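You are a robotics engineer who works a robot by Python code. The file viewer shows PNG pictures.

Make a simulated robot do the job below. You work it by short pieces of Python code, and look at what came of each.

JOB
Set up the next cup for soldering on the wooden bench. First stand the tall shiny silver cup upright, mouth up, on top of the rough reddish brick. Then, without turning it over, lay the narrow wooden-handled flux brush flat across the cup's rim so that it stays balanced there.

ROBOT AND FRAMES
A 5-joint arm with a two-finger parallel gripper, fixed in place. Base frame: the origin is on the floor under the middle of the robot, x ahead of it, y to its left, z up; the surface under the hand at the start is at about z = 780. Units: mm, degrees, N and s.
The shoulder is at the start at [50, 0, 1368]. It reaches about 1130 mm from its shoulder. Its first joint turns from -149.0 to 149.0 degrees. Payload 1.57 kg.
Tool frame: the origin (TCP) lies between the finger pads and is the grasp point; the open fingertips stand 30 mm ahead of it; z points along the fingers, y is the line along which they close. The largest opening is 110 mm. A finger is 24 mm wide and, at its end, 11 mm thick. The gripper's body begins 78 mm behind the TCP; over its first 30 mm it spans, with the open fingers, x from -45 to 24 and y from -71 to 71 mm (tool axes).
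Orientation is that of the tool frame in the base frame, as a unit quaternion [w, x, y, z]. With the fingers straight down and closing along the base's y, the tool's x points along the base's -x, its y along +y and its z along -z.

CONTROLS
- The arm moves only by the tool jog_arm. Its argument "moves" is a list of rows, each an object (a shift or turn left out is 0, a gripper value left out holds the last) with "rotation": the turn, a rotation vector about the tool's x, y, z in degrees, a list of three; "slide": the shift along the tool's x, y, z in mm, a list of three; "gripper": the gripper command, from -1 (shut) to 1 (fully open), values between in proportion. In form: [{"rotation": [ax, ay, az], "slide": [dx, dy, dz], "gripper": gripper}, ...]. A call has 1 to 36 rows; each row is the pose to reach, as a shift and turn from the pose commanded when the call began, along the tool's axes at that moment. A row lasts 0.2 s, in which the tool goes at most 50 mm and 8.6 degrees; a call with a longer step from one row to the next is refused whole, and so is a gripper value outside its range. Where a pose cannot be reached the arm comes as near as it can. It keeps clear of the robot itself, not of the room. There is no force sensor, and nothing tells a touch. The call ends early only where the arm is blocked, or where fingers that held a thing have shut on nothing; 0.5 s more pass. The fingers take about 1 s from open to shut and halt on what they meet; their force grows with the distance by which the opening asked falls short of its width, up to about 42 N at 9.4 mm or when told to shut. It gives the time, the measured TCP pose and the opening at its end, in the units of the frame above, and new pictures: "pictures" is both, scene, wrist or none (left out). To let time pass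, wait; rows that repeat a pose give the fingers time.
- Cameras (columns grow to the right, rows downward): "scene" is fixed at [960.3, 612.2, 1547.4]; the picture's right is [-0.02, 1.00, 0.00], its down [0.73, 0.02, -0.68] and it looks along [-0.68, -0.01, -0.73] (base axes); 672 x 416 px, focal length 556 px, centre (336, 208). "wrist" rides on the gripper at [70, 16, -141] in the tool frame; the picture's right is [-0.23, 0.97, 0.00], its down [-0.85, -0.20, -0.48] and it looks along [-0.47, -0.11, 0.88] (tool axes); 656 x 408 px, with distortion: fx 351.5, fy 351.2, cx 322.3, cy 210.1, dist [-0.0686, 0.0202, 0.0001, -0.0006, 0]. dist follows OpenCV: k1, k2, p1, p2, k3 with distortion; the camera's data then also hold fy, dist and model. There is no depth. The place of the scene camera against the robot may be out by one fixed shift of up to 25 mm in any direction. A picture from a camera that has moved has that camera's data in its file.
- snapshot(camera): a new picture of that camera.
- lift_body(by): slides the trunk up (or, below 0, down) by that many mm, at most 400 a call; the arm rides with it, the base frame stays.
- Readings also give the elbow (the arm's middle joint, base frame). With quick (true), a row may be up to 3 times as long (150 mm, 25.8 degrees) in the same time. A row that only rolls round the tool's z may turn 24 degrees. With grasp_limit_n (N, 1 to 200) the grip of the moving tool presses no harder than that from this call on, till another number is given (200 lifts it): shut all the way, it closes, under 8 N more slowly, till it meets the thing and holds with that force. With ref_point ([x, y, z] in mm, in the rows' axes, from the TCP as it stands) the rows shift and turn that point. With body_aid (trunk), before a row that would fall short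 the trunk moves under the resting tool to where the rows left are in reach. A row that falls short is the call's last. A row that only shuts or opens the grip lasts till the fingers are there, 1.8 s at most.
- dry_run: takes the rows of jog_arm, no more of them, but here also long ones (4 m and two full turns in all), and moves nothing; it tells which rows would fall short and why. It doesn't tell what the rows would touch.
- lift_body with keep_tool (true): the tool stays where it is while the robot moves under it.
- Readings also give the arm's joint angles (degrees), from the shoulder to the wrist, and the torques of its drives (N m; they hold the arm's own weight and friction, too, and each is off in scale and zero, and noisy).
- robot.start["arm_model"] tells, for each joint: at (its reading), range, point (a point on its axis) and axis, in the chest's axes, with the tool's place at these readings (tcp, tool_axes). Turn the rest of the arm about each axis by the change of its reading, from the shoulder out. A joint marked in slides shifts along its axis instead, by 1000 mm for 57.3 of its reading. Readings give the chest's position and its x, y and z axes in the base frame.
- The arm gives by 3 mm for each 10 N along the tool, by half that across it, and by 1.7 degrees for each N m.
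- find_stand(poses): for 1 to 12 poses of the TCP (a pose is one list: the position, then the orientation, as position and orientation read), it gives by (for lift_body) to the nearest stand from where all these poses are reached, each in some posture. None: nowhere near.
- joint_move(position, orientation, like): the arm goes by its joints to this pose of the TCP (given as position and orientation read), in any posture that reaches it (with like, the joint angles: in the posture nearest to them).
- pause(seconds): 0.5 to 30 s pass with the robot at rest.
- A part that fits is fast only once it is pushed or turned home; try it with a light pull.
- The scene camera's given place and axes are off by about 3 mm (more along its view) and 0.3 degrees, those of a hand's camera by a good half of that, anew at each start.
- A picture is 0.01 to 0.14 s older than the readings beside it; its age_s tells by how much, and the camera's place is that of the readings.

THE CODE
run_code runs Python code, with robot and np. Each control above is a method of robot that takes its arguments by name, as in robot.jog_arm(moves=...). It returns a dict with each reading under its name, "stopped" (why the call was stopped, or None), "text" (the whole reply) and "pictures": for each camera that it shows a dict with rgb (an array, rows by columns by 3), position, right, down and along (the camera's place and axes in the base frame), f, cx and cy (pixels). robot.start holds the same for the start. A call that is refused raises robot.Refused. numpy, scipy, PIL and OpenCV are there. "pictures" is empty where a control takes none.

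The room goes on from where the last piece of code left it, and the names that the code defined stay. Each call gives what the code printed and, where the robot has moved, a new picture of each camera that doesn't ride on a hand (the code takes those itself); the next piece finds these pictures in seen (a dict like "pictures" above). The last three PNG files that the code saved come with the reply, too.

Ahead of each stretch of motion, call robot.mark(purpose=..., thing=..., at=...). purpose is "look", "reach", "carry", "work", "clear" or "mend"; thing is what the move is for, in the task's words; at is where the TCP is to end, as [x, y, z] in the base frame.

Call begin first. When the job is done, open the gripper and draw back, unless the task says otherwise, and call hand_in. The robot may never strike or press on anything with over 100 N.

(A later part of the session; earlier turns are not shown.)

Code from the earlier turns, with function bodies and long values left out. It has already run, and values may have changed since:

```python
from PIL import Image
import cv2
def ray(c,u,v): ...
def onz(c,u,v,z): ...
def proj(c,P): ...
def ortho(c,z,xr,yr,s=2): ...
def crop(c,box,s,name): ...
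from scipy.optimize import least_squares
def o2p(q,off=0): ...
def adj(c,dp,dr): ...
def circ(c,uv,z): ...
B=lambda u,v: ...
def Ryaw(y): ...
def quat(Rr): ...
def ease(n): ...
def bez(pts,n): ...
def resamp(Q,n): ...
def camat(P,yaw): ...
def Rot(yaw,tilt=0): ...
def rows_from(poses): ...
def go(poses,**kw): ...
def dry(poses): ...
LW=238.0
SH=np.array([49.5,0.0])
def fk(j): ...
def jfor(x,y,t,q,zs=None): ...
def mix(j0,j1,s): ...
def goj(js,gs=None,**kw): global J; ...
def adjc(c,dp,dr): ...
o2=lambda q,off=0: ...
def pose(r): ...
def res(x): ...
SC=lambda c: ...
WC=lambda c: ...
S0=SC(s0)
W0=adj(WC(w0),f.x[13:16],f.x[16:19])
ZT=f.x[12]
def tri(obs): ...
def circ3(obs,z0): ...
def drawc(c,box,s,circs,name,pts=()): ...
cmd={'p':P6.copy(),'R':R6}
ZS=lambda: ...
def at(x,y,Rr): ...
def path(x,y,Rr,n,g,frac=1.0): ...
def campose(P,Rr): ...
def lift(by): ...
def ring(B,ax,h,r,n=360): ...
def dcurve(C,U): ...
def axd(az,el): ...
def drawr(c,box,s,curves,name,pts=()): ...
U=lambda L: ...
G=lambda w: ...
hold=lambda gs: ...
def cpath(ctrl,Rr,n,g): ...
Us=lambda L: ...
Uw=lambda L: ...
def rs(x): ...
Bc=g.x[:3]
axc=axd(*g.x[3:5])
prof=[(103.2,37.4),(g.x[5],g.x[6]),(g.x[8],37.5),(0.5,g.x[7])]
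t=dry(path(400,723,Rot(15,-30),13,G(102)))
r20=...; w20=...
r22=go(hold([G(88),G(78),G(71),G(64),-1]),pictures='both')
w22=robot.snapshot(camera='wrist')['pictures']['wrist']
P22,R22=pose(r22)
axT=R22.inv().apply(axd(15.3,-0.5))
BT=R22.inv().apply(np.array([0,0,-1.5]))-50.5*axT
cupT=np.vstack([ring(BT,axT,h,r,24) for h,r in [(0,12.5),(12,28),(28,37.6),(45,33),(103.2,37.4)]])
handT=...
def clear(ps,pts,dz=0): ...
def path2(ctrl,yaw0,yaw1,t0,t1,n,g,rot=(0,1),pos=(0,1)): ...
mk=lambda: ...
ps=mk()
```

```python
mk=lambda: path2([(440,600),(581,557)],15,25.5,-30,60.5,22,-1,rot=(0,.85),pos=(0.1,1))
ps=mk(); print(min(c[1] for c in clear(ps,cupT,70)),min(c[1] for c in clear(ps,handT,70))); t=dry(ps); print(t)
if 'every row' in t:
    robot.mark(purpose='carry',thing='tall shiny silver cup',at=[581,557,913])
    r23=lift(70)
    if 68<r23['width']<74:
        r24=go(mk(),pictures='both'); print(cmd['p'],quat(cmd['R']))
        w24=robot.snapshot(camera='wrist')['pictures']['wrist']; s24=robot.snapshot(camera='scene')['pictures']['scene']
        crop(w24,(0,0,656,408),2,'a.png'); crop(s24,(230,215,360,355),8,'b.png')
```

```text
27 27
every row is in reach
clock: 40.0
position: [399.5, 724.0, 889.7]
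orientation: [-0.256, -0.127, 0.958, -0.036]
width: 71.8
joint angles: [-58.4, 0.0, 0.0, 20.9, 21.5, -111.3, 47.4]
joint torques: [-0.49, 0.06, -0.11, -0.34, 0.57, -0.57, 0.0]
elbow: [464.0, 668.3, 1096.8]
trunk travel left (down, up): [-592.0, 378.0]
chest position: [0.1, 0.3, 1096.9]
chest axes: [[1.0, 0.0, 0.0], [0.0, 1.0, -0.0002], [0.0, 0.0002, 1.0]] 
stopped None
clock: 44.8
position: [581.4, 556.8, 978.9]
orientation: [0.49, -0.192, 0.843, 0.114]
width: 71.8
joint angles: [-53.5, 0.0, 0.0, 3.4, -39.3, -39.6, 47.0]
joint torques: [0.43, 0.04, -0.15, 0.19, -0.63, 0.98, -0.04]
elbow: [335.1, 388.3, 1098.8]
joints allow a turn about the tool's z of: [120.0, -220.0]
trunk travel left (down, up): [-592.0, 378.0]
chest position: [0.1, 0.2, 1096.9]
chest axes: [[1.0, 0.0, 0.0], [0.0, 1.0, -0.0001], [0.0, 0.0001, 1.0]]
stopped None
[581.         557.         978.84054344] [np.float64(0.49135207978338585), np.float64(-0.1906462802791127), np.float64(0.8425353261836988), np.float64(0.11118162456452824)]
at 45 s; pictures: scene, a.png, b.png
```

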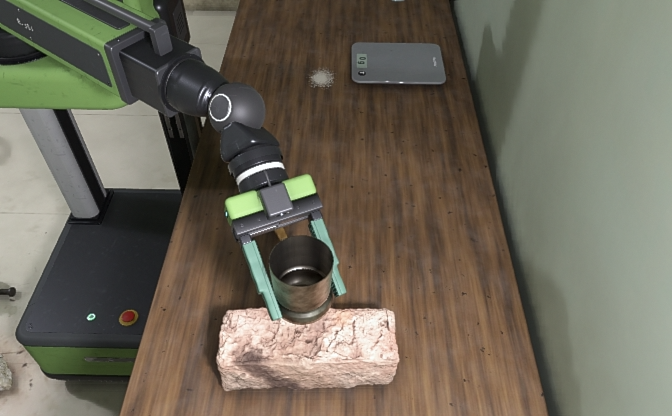

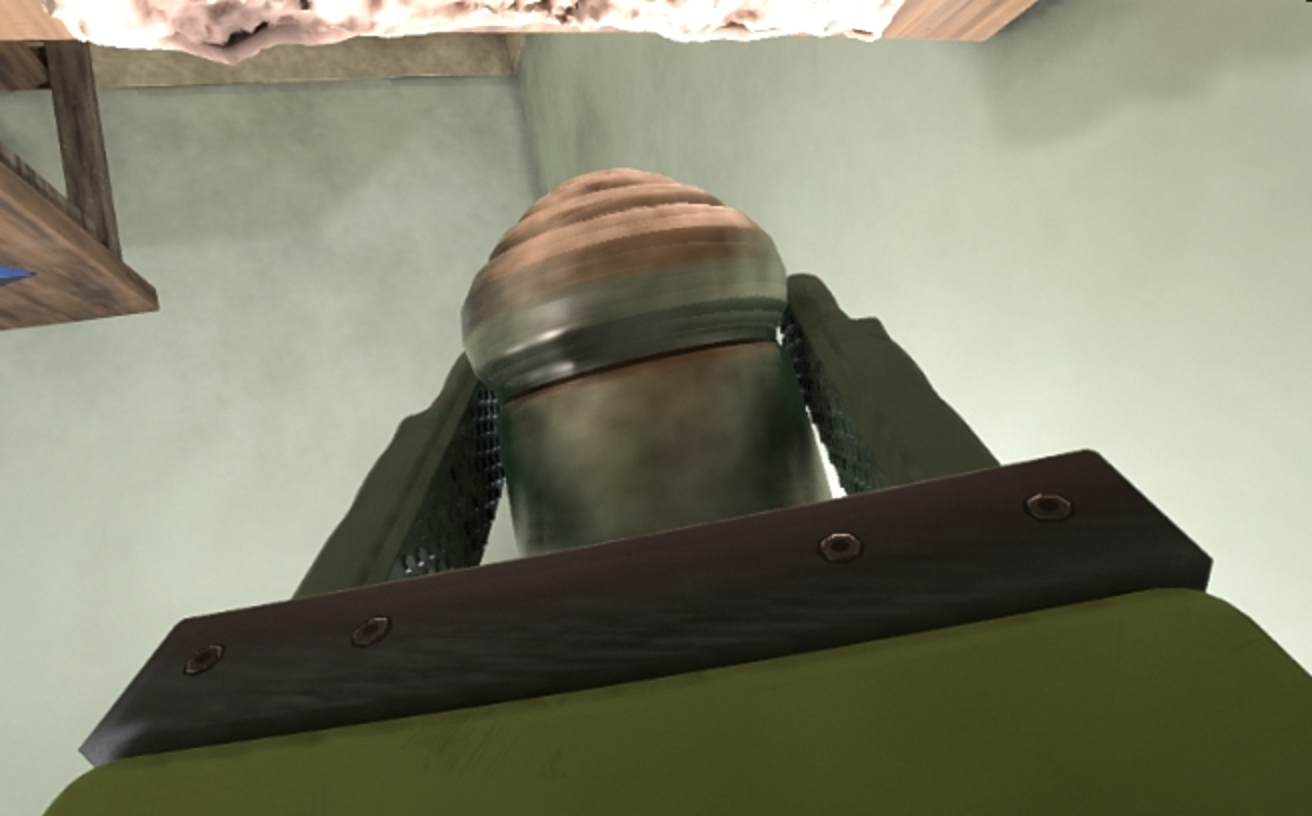

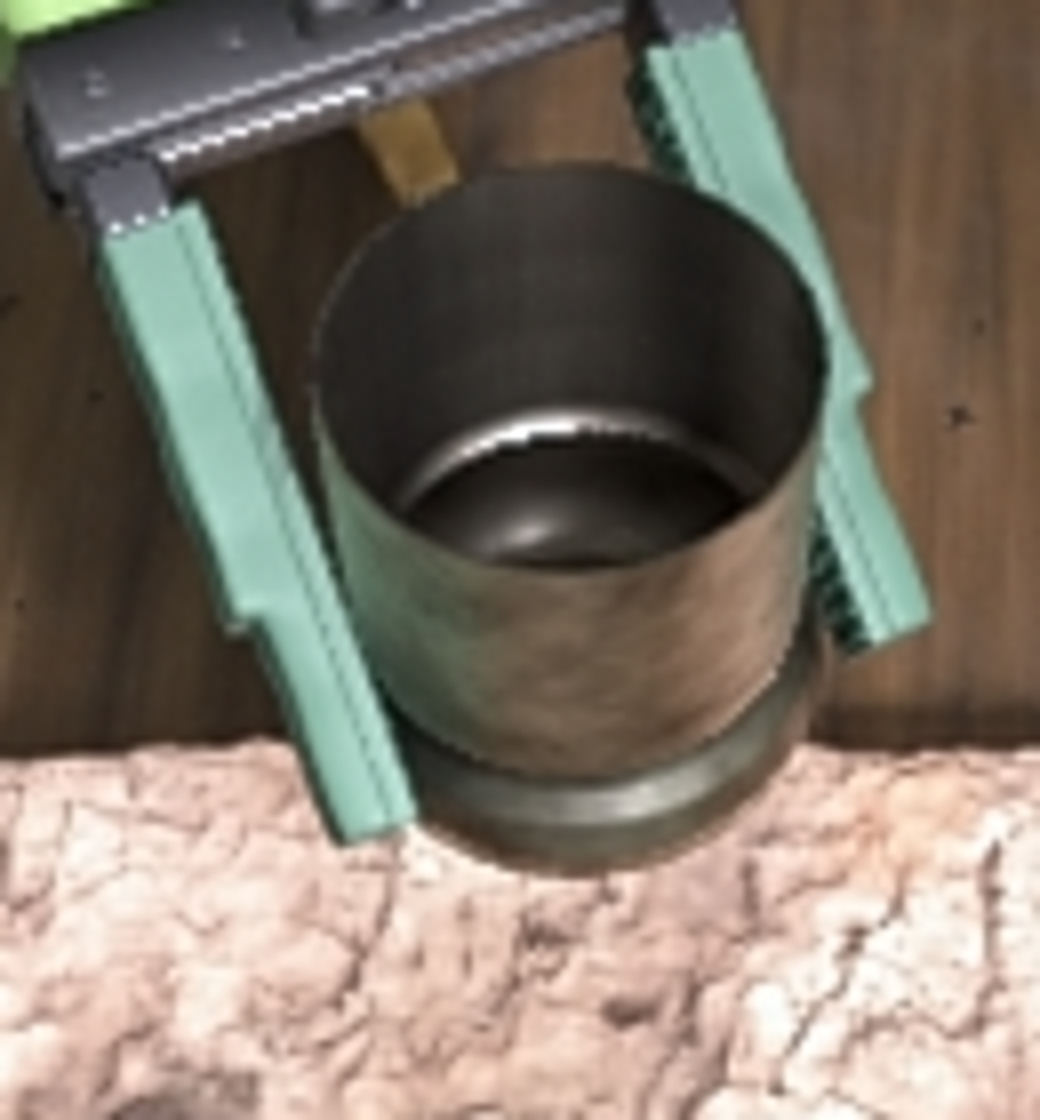

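```python
S24=SC(s24);W24=WC(w24);P24,R24=pose(r24)
Us=lambda L:np.array(L)/8+[230,215]-.5
s_rim=Us([(313,380),(330,300),(385,225),(470,178),(570,162),(670,180),(760,230),(815,300),(828,370),(805,450),(745,520),(660,562),(570,573),(470,558),(385,512),(330,450)])
s_bu=Us([(440,835),(500,865),(580,878),(660,862),(740,820),(795,755),(822,680)])
w_wa=Uw([(504,402),(550,385),(600,370),(650,358),(700,347),(750,340),(778,341)])
w_ft=Uw([(565,181),(590,172),(620,168),(650,172)])
w_bu=Uw([(462,330),(787,272)])
def rs(x):
    B=x[:3];ax=np.array([x[3],x[4],1.]); o=x[9:12]
    return np.concatenate([dcurve(proj(S24,ring(B+o,ax,103.2,x[12])),s_rim)*2,dcurve(proj(S24,ring(B+o,ax,27.5,37.6)),s_bu)*2,dcurve(proj(W24,ring(B,ax,x[5],x[6])),w_wa),dcurve(proj(W24,ring(B,ax,x[8],37.3)),w_bu),dcurve(proj(W24,ring(B,ax,0.5,x[7])),w_ft),[(x[8]-29)/2,(x[7]-12)/.5,(x[5]-45.5)/1.5],o/1.5])
g=least_squares(rs,[581,557,928,0,0,45,33,12,29,0,0,0,37]); print(g.x.round(3),g.fun.round(1))
B24=g.x[:3];ax24=np.array([g.x[3],g.x[4],1.]); print(np.degrees(g.x[3:5]), 'pred',P24+R24.apply(BT),np.degrees(R24.apply(axT)[:2]))
prof=[(103.2,37.2),(g.x[5],g.x[6]),(g.x[8],37.5),(0.5,g.x[7])]
drawr(S24,(230,215,360,355),8,[ring(B24+g.x[9:12],ax24,*q) for q in prof],'a.png')
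drawr(W24,(200,60,460,300),4,[ring(B24,ax24,*q) for q in prof],'b.png')
```

```text
[581.715 555.73  928.679  -0.009   0.02   45.089  32.146  12.253  28.668
   1.843   0.766  -0.553  36.885] [-0.4 -0.3  0.9  1.   0.6 -0.4 -0.6 -0.1 -0.1  0.   0.7  0.6 -0.2 -0.5
 -0.8 -0.1 -0.5  0.7  1.4  0.6  0.2 -0.7 -0.2  0.4 -0.5 -0.1 -0.   0.4
  0.3 -0.5  1.3  1.1  0.1 -0.2 -0.6  0.8 -0.2  0.5 -0.3  1.2  0.5 -0.4]
[-0.48868821  1.12918316] pred [582.58623325 557.47114087 928.40920529] [ 0.18345121 -0.01486379]
at 45 s; pictures: a.png, b.png
```

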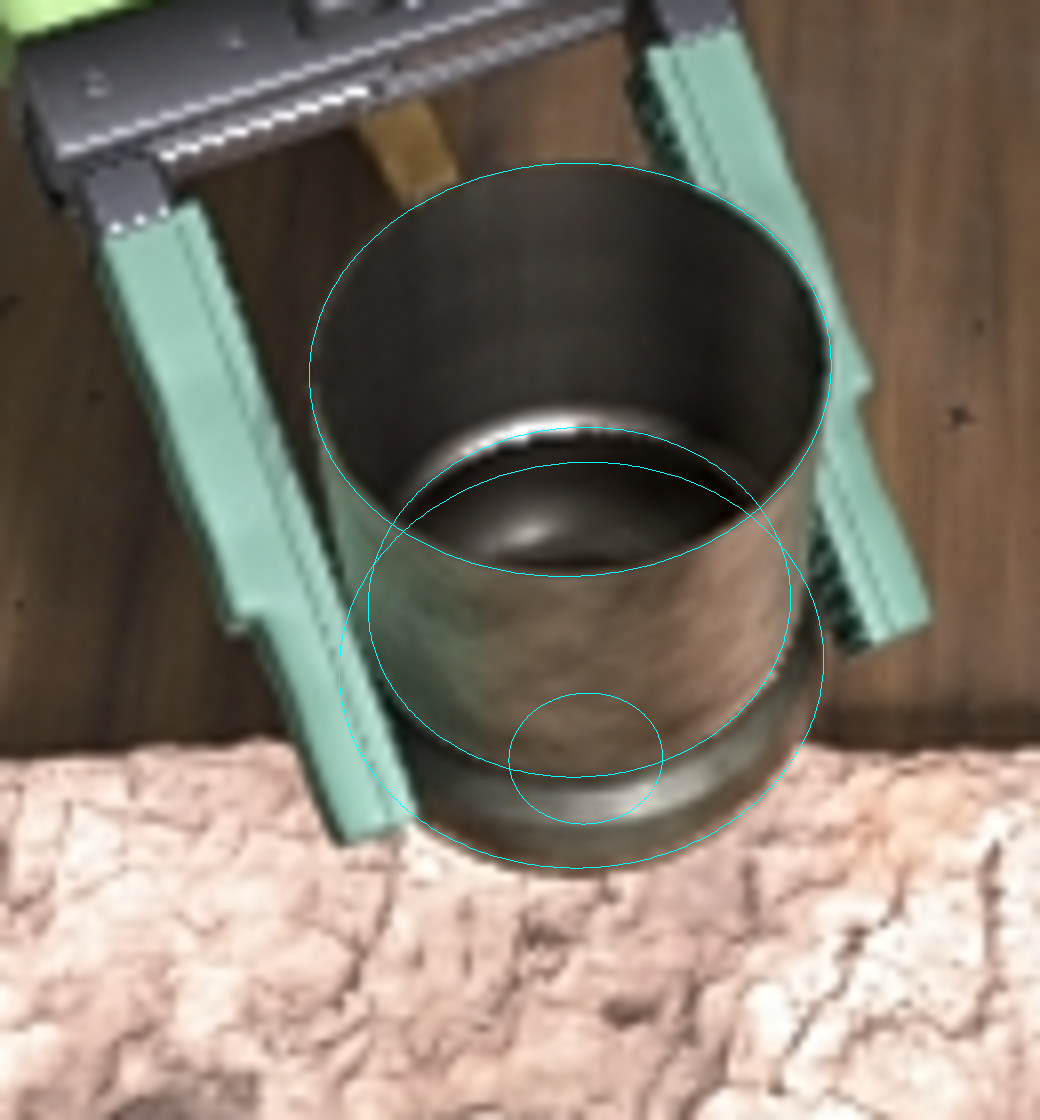

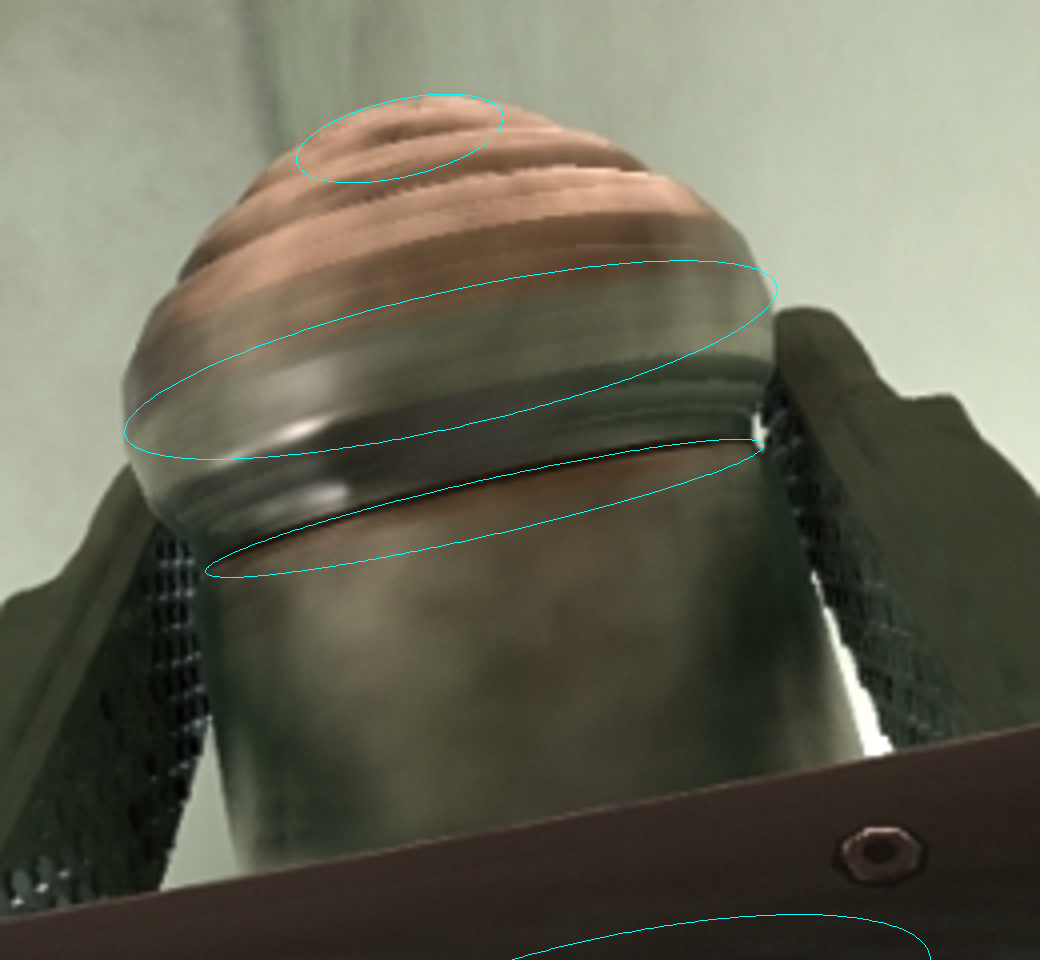

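```python
r25=lift(-64.5)
w25=robot.snapshot(camera='wrist')['pictures']['wrist']
crop(w25,(0,0,656,408),2,'a.png').rotate(180).save('a.png'); crop(w25,(230,30,390,150),8,'b.png').rotate(180).save('b.png')
```

```text
clock: 46.1
position: [580.2, 554.5, 920.1]
orientation: [0.498, -0.19, 0.838, 0.117]
width: 71.8
joint angles: [-53.5, 0.0, 0.0, 3.3, -40.3, -38.9, 47.8]
joint torques: [-3.22, 0.06, -0.14, -4.82, 2.78, -3.6, -0.18]
elbow: [338.2, 383.6, 1032.9]
trunk travel left (down, up): [-527.0, 443.0]
chest position: [-0.8, -1.0, 1032.9]
chest axes: [[1.0, 0.0, 0.0014], [0.0, 1.0, 0.0014], [-0.0014, -0.0014, 1.0]] 
stopped None
at 46 s; pictures: scene, a.png, b.png
```

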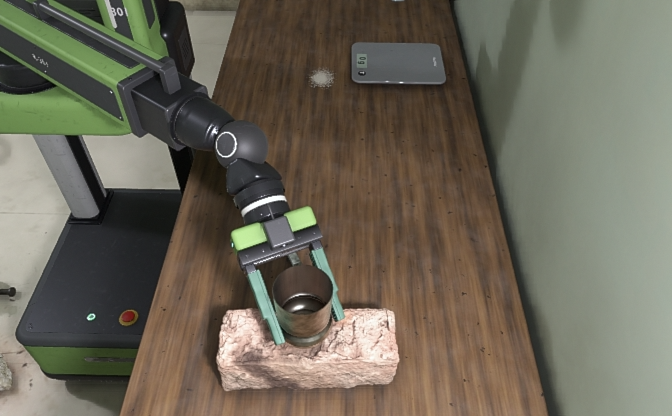

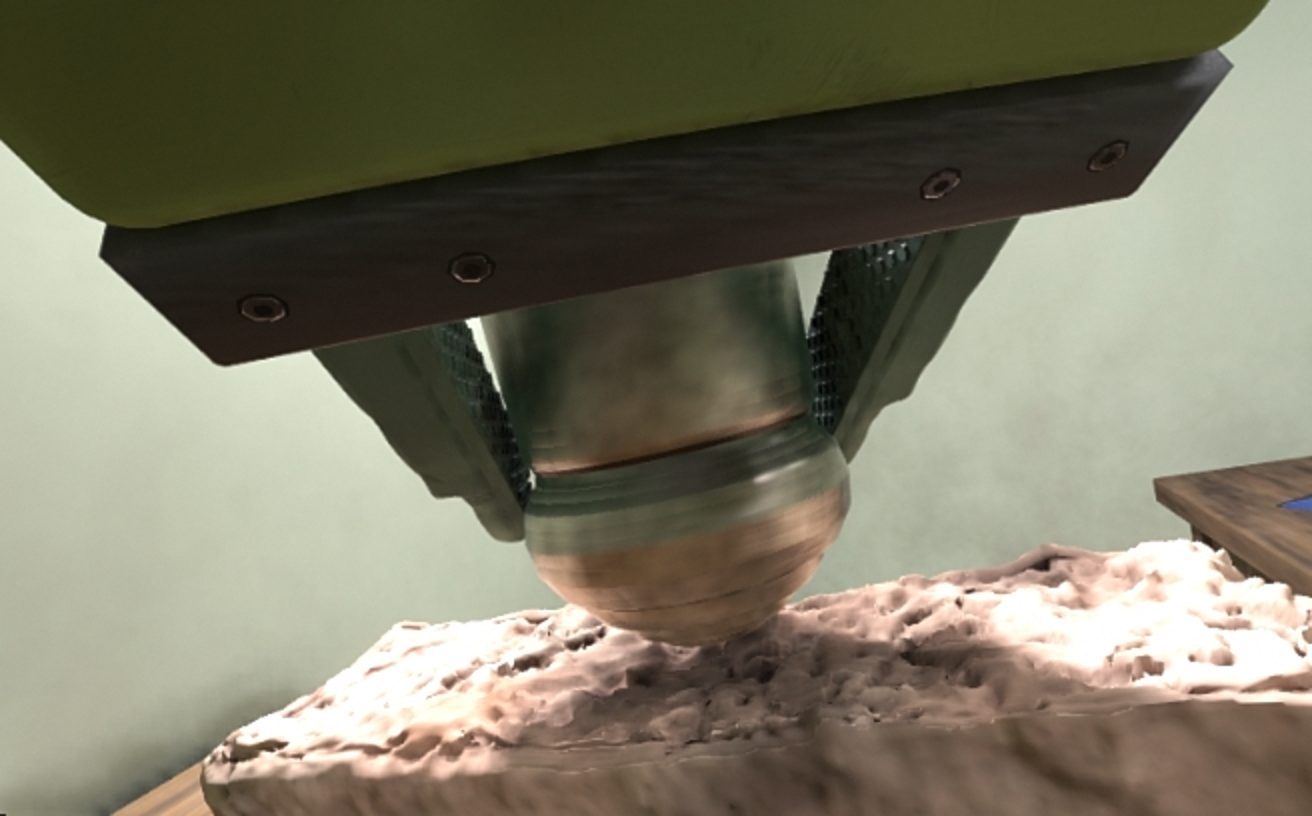

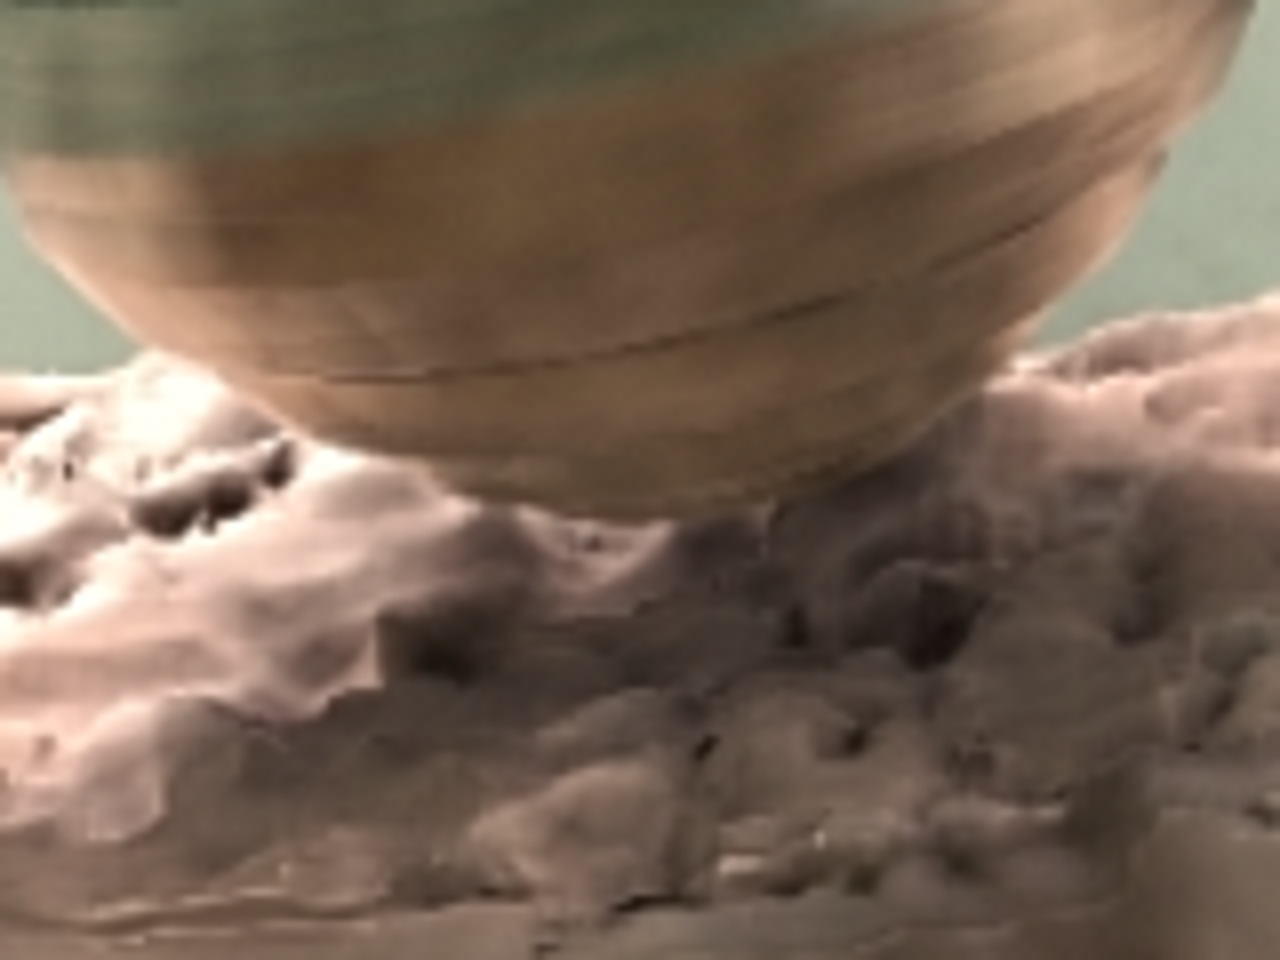

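```python
r26=lift(5)
P26,R26=pose(r26); print(np.degrees(R26.apply(axT)[:2]),P26+R26.apply(BT))
w26=robot.snapshot(camera='wrist')['pictures']['wrist']; s26=robot.snapshot(camera='scene')['pictures']['scene']
BT2=R24.inv().apply(B24-P24); axT2=R24.inv().apply(ax24)
drawr(SC(s26),(230,240,360,380),8,[ring(P26+R26.apply(BT2)+g.x[9:12],R26.apply(axT2),*q) for q in prof],'a.png')
drawr(WC(w26),(200,60,460,300),4,[ring(P26+R26.apply(BT2),R26.apply(axT2),*q) for q in prof],'b.png')
```

```text
clock: 46.8
position: [580.4, 554.9, 920.4]
orientation: [0.493, -0.192, 0.841, 0.114]
width: 71.8
joint angles: [-53.6, 0.0, 0.0, 3.4, -39.7, -39.5, 47.3]
joint torques: [-0.58, 0.04, -0.14, -1.15, -0.06, -0.05, -0.09]
elbow: [332.1, 384.2, 1036.9]
trunk travel left (down, up): [-532.0, 438.0]
chest position: [-0.6, -1.1, 1035.4]
chest axes: [[1.0, 0.0, 0.0003], [0.0, 1.0, 0.0001], [-0.0003, -0.0001, 1.0]] 
stopped None
[-0.21848465 -0.10696002] [581.94034112 555.65240404 869.91991316]
at 47 s; pictures: scene, a.png, b.png
```

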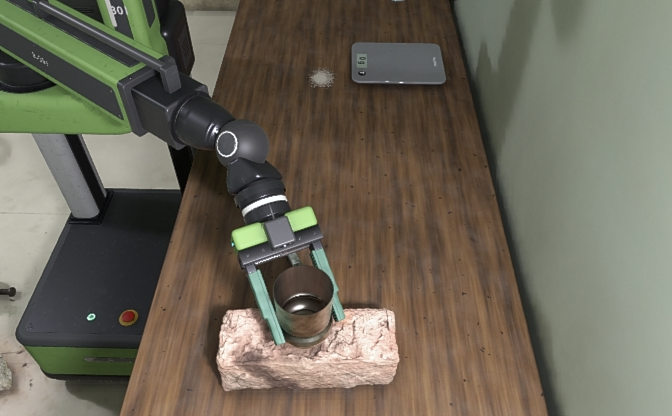

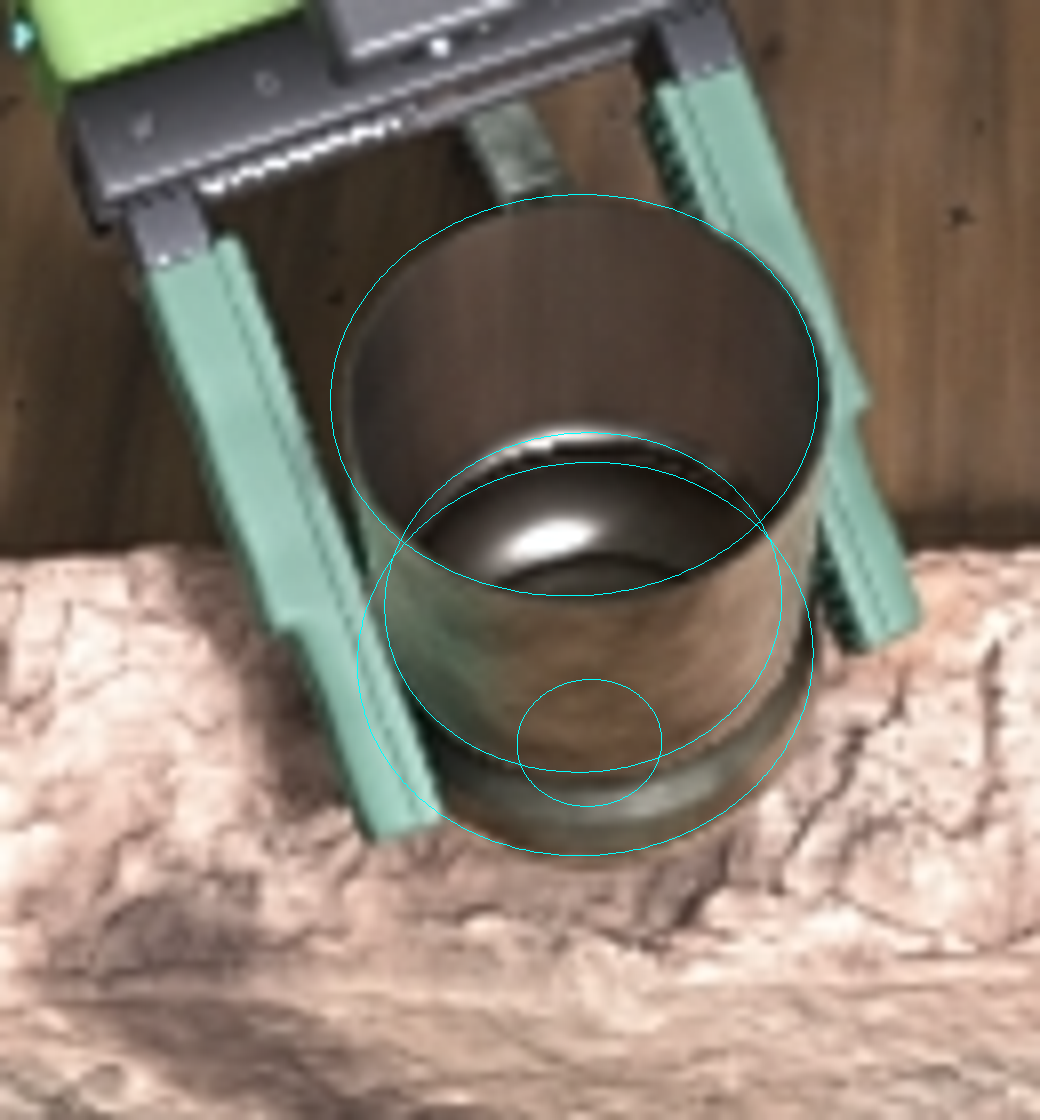

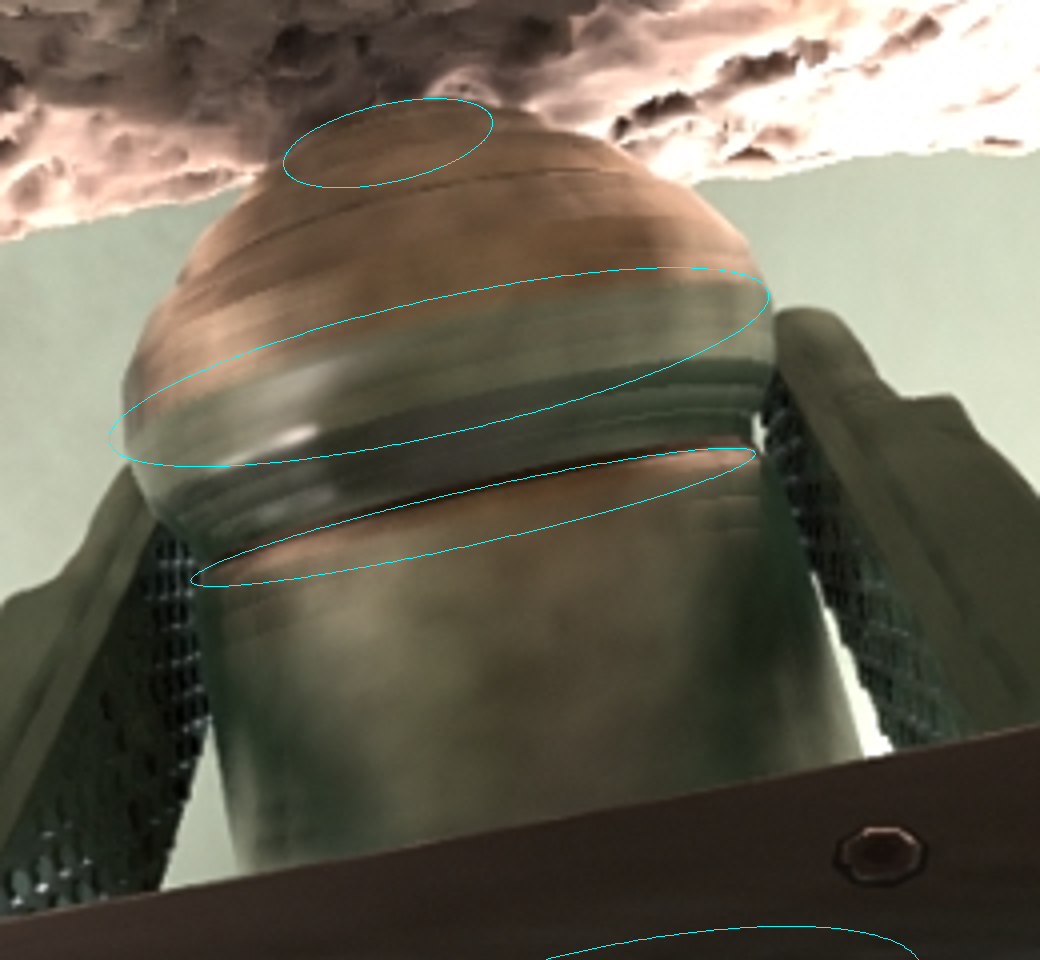

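```python
robot.mark(purpose='clear',thing='tall shiny silver cup',at=[581,557,920])
r27=go(hold([G(64),G(68),G(72),G(76),G(82),G(90)]),pictures='both')
import time
ws=[r27['pictures']['wrist']]+[robot.snapshot(camera='wrist')['pictures']['wrist'] for _ in range(5)]
s27=robot.snapshot(camera='scene')['pictures']['scene']
im=np.vstack([np.hstack([w['rgb'][40:300,170:490][::-1,::-1] for w in ws[i:i+3]]) for i in (0,3)])
Image.fromarray(im).resize((1440,780)).save('a.png'); crop(s27,(230,240,360,380),8,'b.png')
```

```text
clock: 49.0
position: [580.1, 554.9, 919.6]
orientation: [0.49, -0.19, 0.843, 0.113]
width: 90.2
joint angles: [-53.5, 0.0, 0.0, 3.4, -39.4, -39.6, 47.1]
joint torques: [-0.16, 0.07, -0.11, -0.04, -0.53, 0.73, 0.01]
elbow: [332.1, 384.2, 1036.9]
joints allow a turn about the tool's z of: [120.0, -220.0]
trunk travel left (down, up): [-532.0, 438.0]
chest position: [-0.5, -0.9, 1035.9]
chest axes: [[1.0, 0.0, 0.0001], [0.0, 1.0, -0.0001], [-0.0001, 0.0001, 1.0]]
stopped None
at 49 s; pictures: scene, a.png, b.png
```

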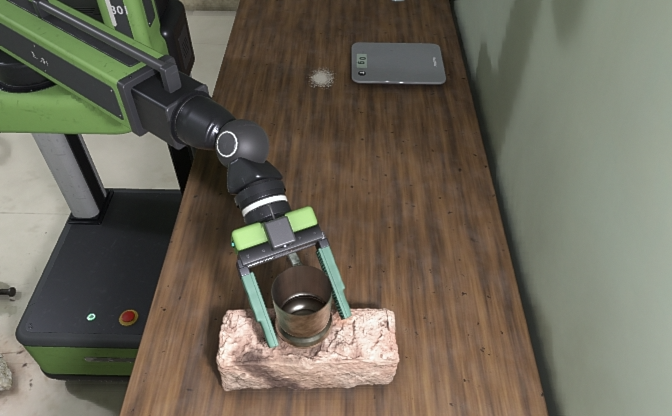

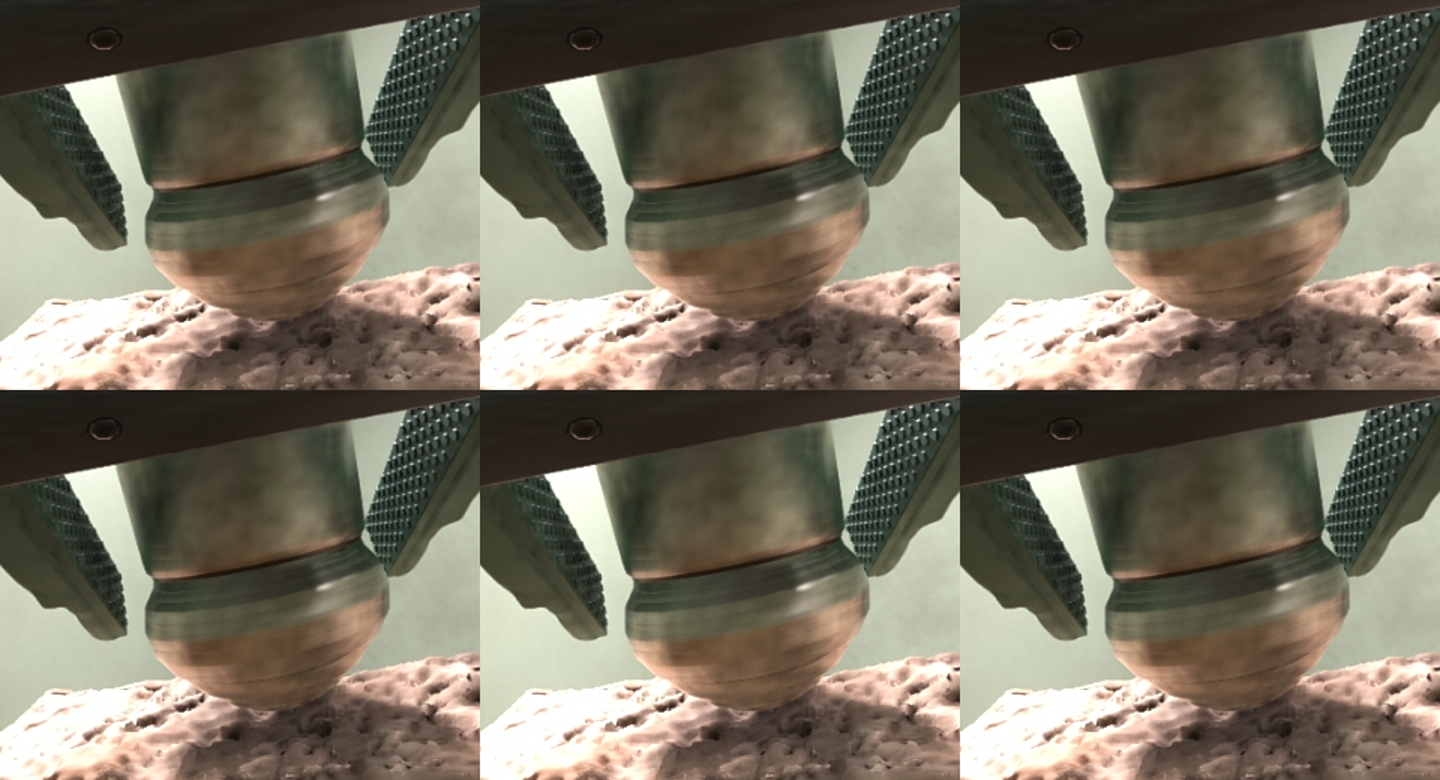

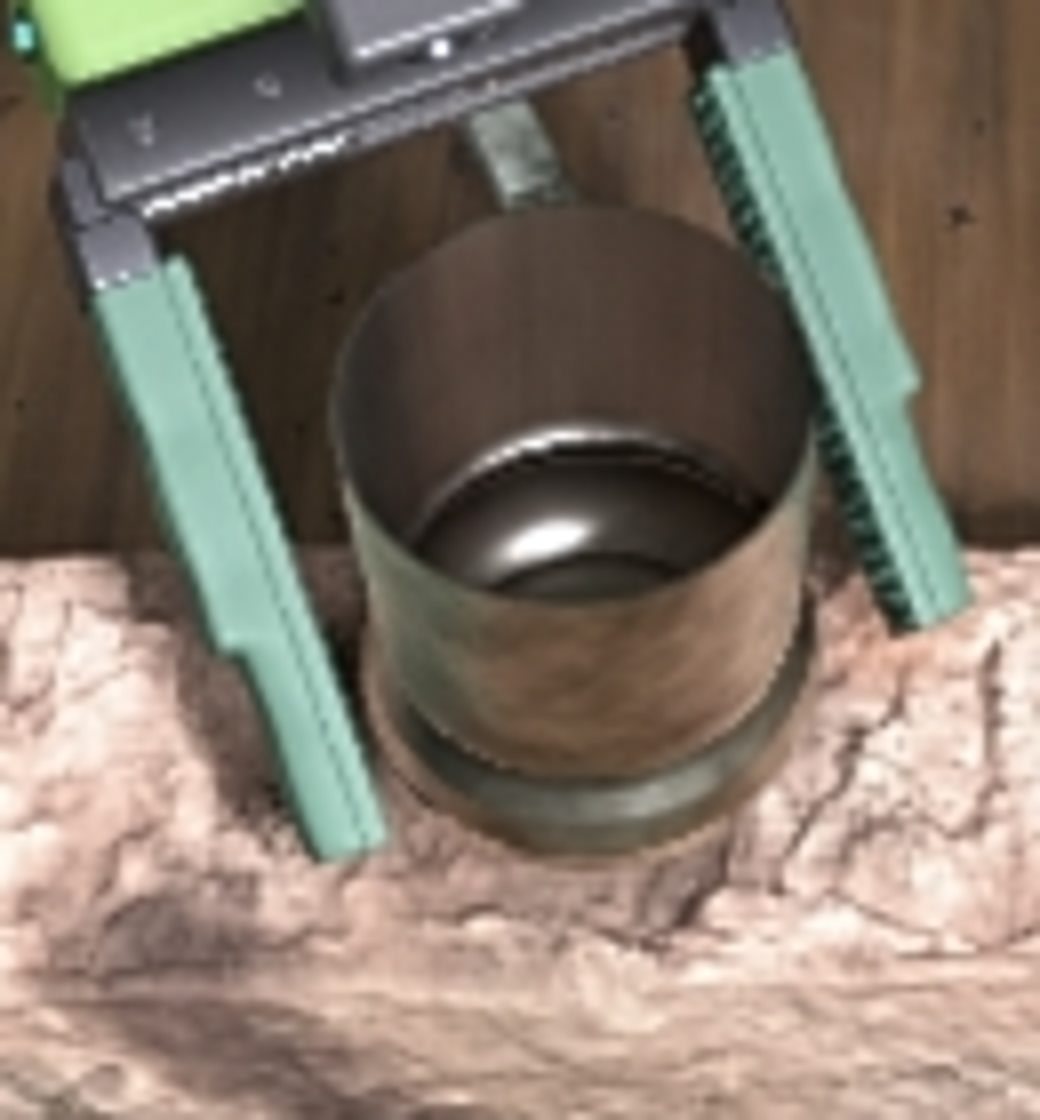

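```python
W20=WC(w20);W22=WC(w22)
def orth2(c,z,C,az,ur,vr,s):
    e=axd(az,0);n=np.array([-e[1],e[0],0]); us=np.arange(*ur,1/s);vs=np.arange(vr[1],vr[0],-1/s)
    V,Uu=np.meshgrid(vs,us,indexing='ij'); P=np.array([C[0],C[1],z])+Uu.ravel()[:,None]*e+V.ravel()[:,None]*n
    uv=proj(c,P).astype(np.float32); im=cv2.remap(c['rgb'],uv[:,0].reshape(V.shape),uv[:,1].reshape(V.shape),cv2.INTER_CUBIC)
    for u in range(ur[0],ur[1],10):
        for v in range(vr[0],vr[1]+1,10): cv2.circle(im,(int((u-ur[0])*s),int((vr[1]-v)*s)),3 if u==0 else 1,(0,0,255),-1)
    return im
Image.fromarray(np.vstack([orth2(c,792,(353,503),25.5,(-100,100),(-20,20),7) for c in (S0,W0,W20,W22)])).save('a.png')
crop(w20,(0,10,120,250),5,'b.png'); crop(w22,(0,80,90,250),7,'c.png')
```

```text
at 49 s; pictures: a.png, b.png, c.png
```

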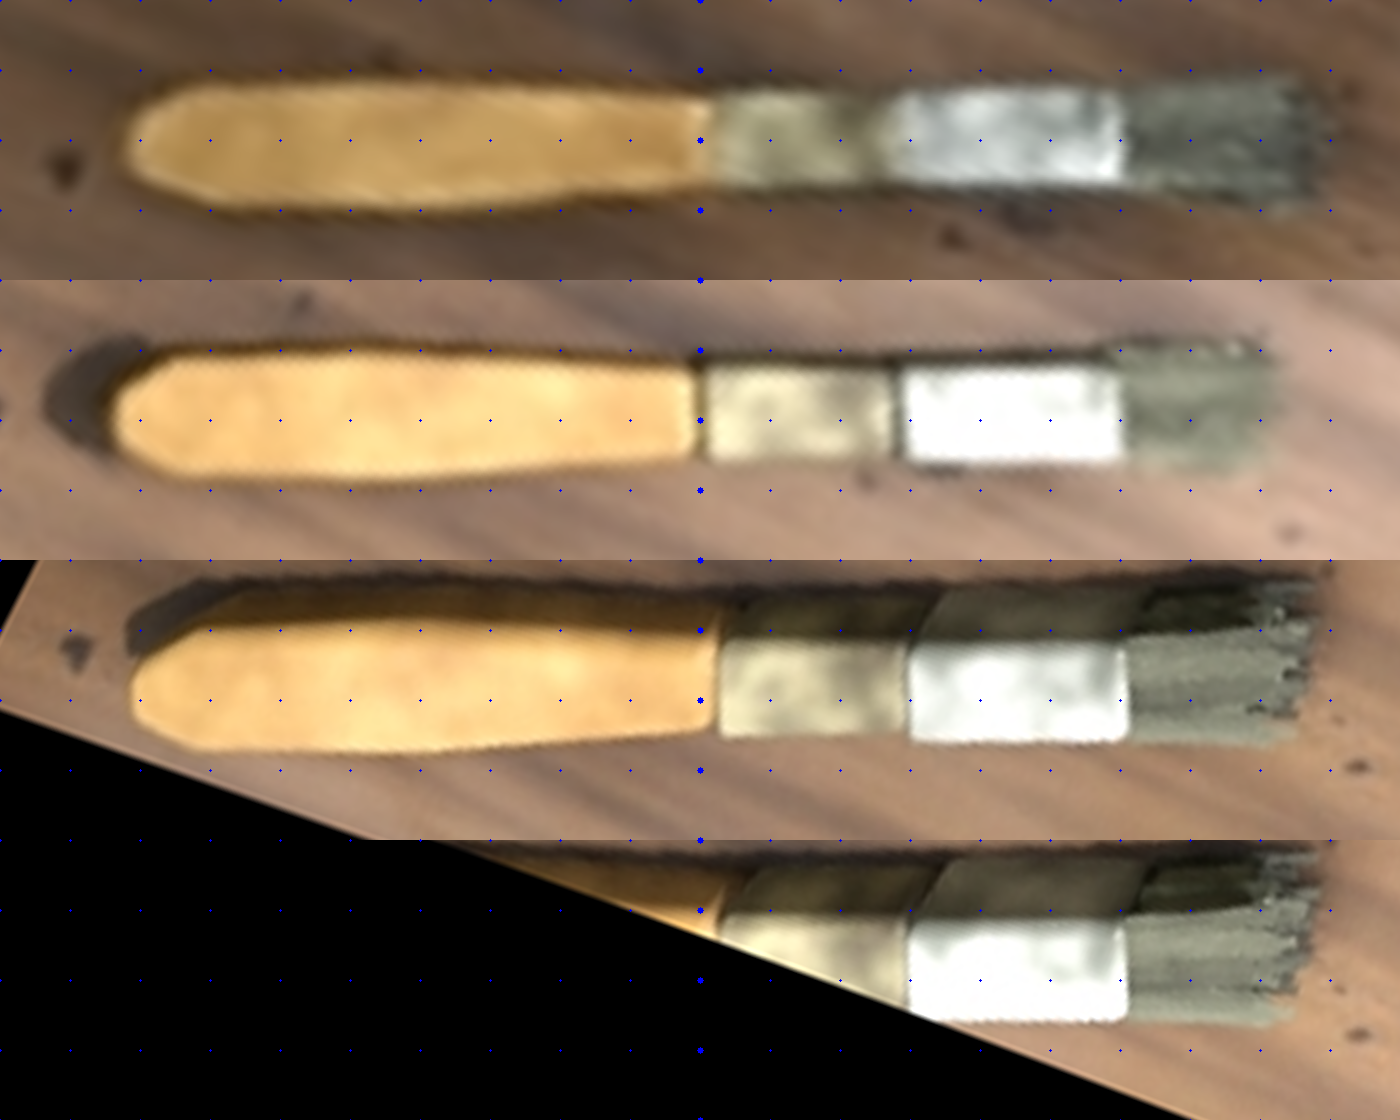

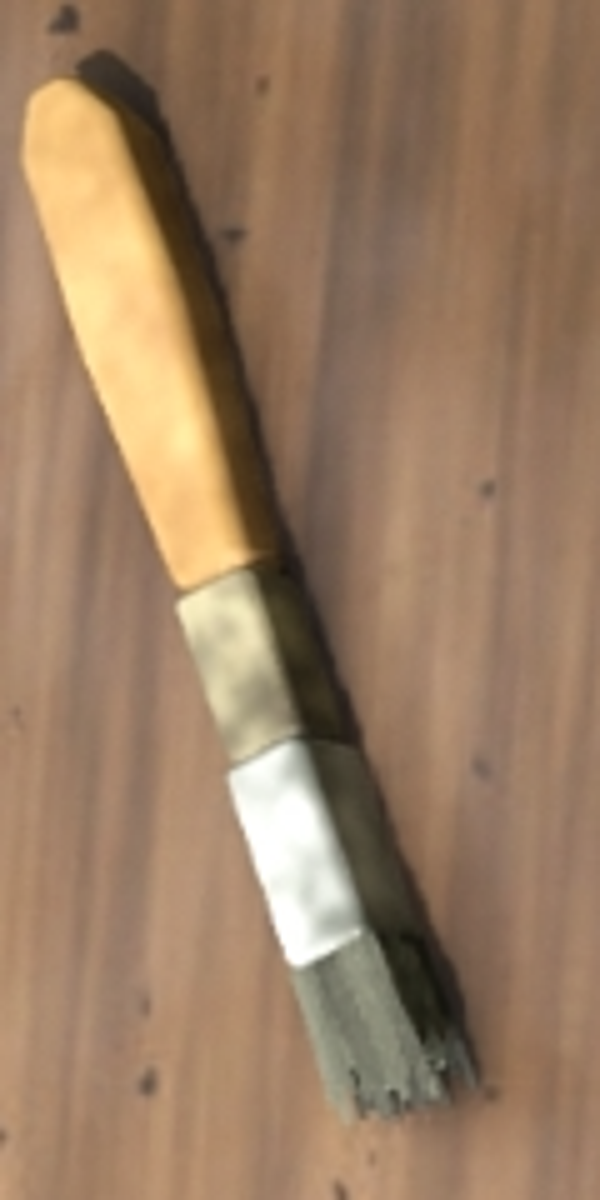

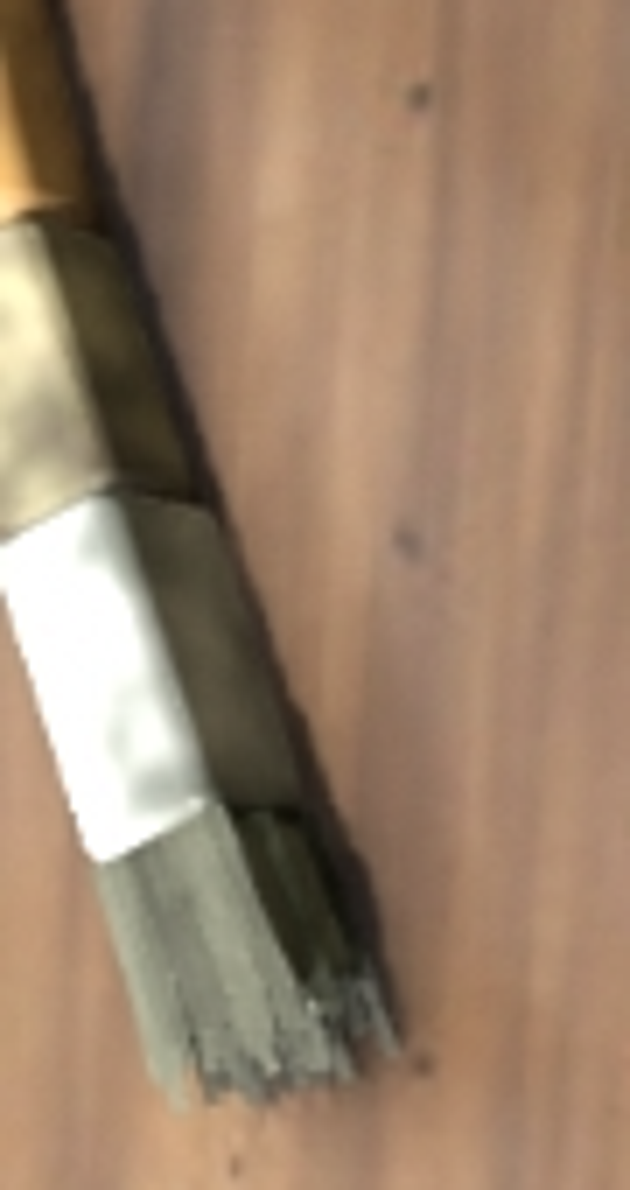

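```python
e=axd(25.5,0);n=np.array([-e[1],e[0],0]); GB=np.array([353,503,0])+11*e+0.7*n; print(GB)
gf=lambda t:G(np.interp(t,[0,.5,.9],[90,90,44]))
mk=lambda: path2([GB[:2]+[1,0]],25.5,25.5,60.5,0,14,gf,rot=(0.08,1),pos=(0,1))
ps=mk(); print(dry(ps)); print(clear(ps,handT,90))
fin=np.array([[x,y,z] for x in(-12,0,12) for y in(-45,45) for z in range(-70,31,10)])
for P,Rr,_ in ps[:8]:
    Q=P+[0,0,90]+Rr.apply(fin); print((P+[0,0,90]).round(), np.hypot(np.maximum(np.hypot(Q[:,0]-582,Q[:,1]-556)-37.5,0),np.maximum(Q[:,2]-974,0)).min().round(1))
```

```text
[362.62708036 508.36743176   0.        ]
every row is in reach
[(203, 117), (200, 114), (190, 104), (174, 88), (155, 69), (136, 50), (117, 46), (102, 49), (90, 67), (83, 89), (79, 109), (78, 124), (78, 134), (78, 138)]
[ 578.  556. 1009.] 13.2
[ 569.  554. 1006.] 8.0
[555. 551. 997.] 1.0
[538. 547. 983.] 0.0
[518. 543. 965.] 7.0
[495. 538. 947.] 24.6
[472. 533. 930.] 46.9
[449. 528. 915.] 71.1
at 49 s; pictures: scene
```

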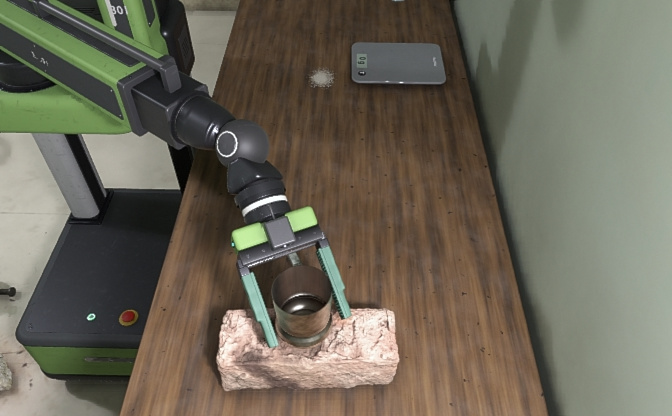

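```python
mk=lambda: path2([cmd['p'][:2]-120*e[:2],GB[:2]+[1,0]],25.5,25.5,60.5,0,14,gf,rot=(0.16,1),pos=(0,1))
ps=mk(); print(dry(ps)); print(clear(ps,handT,105))
for P,Rr,_ in ps[:9]:
    Q=P+[0,0,105]+Rr.apply(fin); W=P-LW*Rr.apply([0,0,1]); print((P+[0,0,105]).round(), np.hypot(np.maximum(np.hypot(Q[:,0]-582,Q[:,1]-556)-37.5,0),np.maximum(Q[:,2]-974,0)).min().round(1), np.hypot(*(W[:2]-SH)).round())
```

```text
every row is in reach
[(218, 132), (218, 132), (215, 129), (204, 118), (186, 100), (166, 79), (144, 65), (125, 64), (110, 71), (100, 89), (95, 108), (93, 124), (92, 134), (93, 138)]
[ 578.  556. 1024.] 26.7 578.0
[ 570.  552. 1024.] 26.0 570.0
[ 557.  546. 1022.] 23.1 559.0
[ 540.  539. 1011.] 16.2 550.0
[520. 532. 995.] 19.7 543.0
[498. 526. 976.] 31.6 540.0
[475. 520. 956.] 52.3 541.0
[452. 515. 938.] 75.0 546.0
[429. 511. 923.] 98.1 555.0
at 49 s; pictures: scene
```

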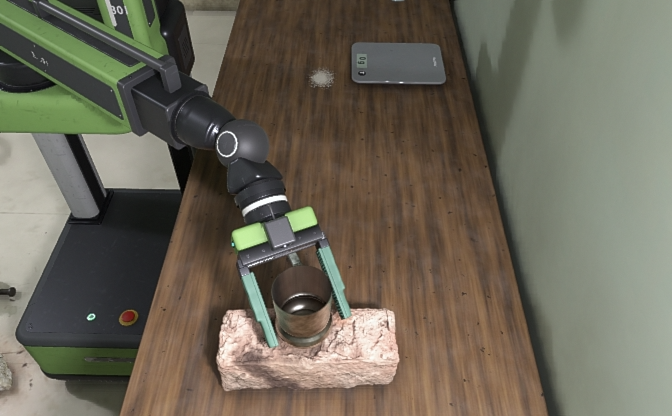

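```python
robot.mark(purpose='clear',thing='tall shiny silver cup',at=[581,557,1024])
r28=lift(105)
w28=robot.snapshot(camera='wrist')['pictures']['wrist']
robot.mark(purpose='reach',thing='narrow wooden-handled flux brush',at=[363,508,814])
r29=go(mk(),pictures='both'); print(cmd['p'],quat(cmd['R']))
w29=robot.snapshot(camera='wrist')['pictures']['wrist']; s29=robot.snapshot(camera='scene')['pictures']['scene']
crop(w29,(0,0,656,408),2,'a.png'); crop(w28,(0,0,656,408),2,'b.png')
W29=WC(w29)
Image.fromarray(np.vstack([orth2(c,z,(353,503),25.5,(-100,100),(-20,20),7) for c,z in ((W0,792),(W29,792),(W0,781),(W29,781))])).save('c.png')
```

```text
clock: 50.8
position: [580.8, 555.3, 1025.3]
orientation: [0.49, -0.192, 0.843, 0.112]
width: 90.2
joint angles: [-53.5, 0.0, 0.0, 3.4, -39.5, -39.7, 47.0]
joint torques: [0.46, 0.03, -0.13, 0.01, -0.55, 0.65, -0.03]
elbow: [332.5, 386.2, 1140.4]
trunk travel left (down, up): [-637.0, 333.0]
chest position: [-0.3, 0.9, 1141.0]
chest axes: [[1.0, 0.0, 0.0001], [0.0, 1.0, -0.0001], [-0.0001, 0.0001, 1.0]] 
stopped None
clock: 53.9
position: [362.4, 506.8, 905.0]
orientation: [0.001, -0.221, 0.975, -0.001]
width: 44.1
joint angles: [-58.4, 0.0, 0.0, 4.3, -0.2, -90.0, 32.9]
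joint torques: [0.44, 0.04, -0.15, -0.2, 0.08, -0.05, -0.04]
elbow: [309.2, 422.0, 1144.3]
joints allow a turn about the tool's z of: [140.0, -200.0]
trunk travel left (down, up): [-637.0, 333.0]
chest position: [-0.3, 0.9, 1141.1]
chest axes: [[1.0, 0.0, 0.0001], [0.0, 1.0, -0.0001], [-0.0001, 0.0001, 1.0]]
stopped None
[363.62708036 508.36743176 903.53735075] [np.float64(0.0), np.float64(-0.2206974350215011), np.float64(0.9753423205085127), np.float64(0.0)]
at 54 s; pictures: scene, a.png, b.png, c.png
```

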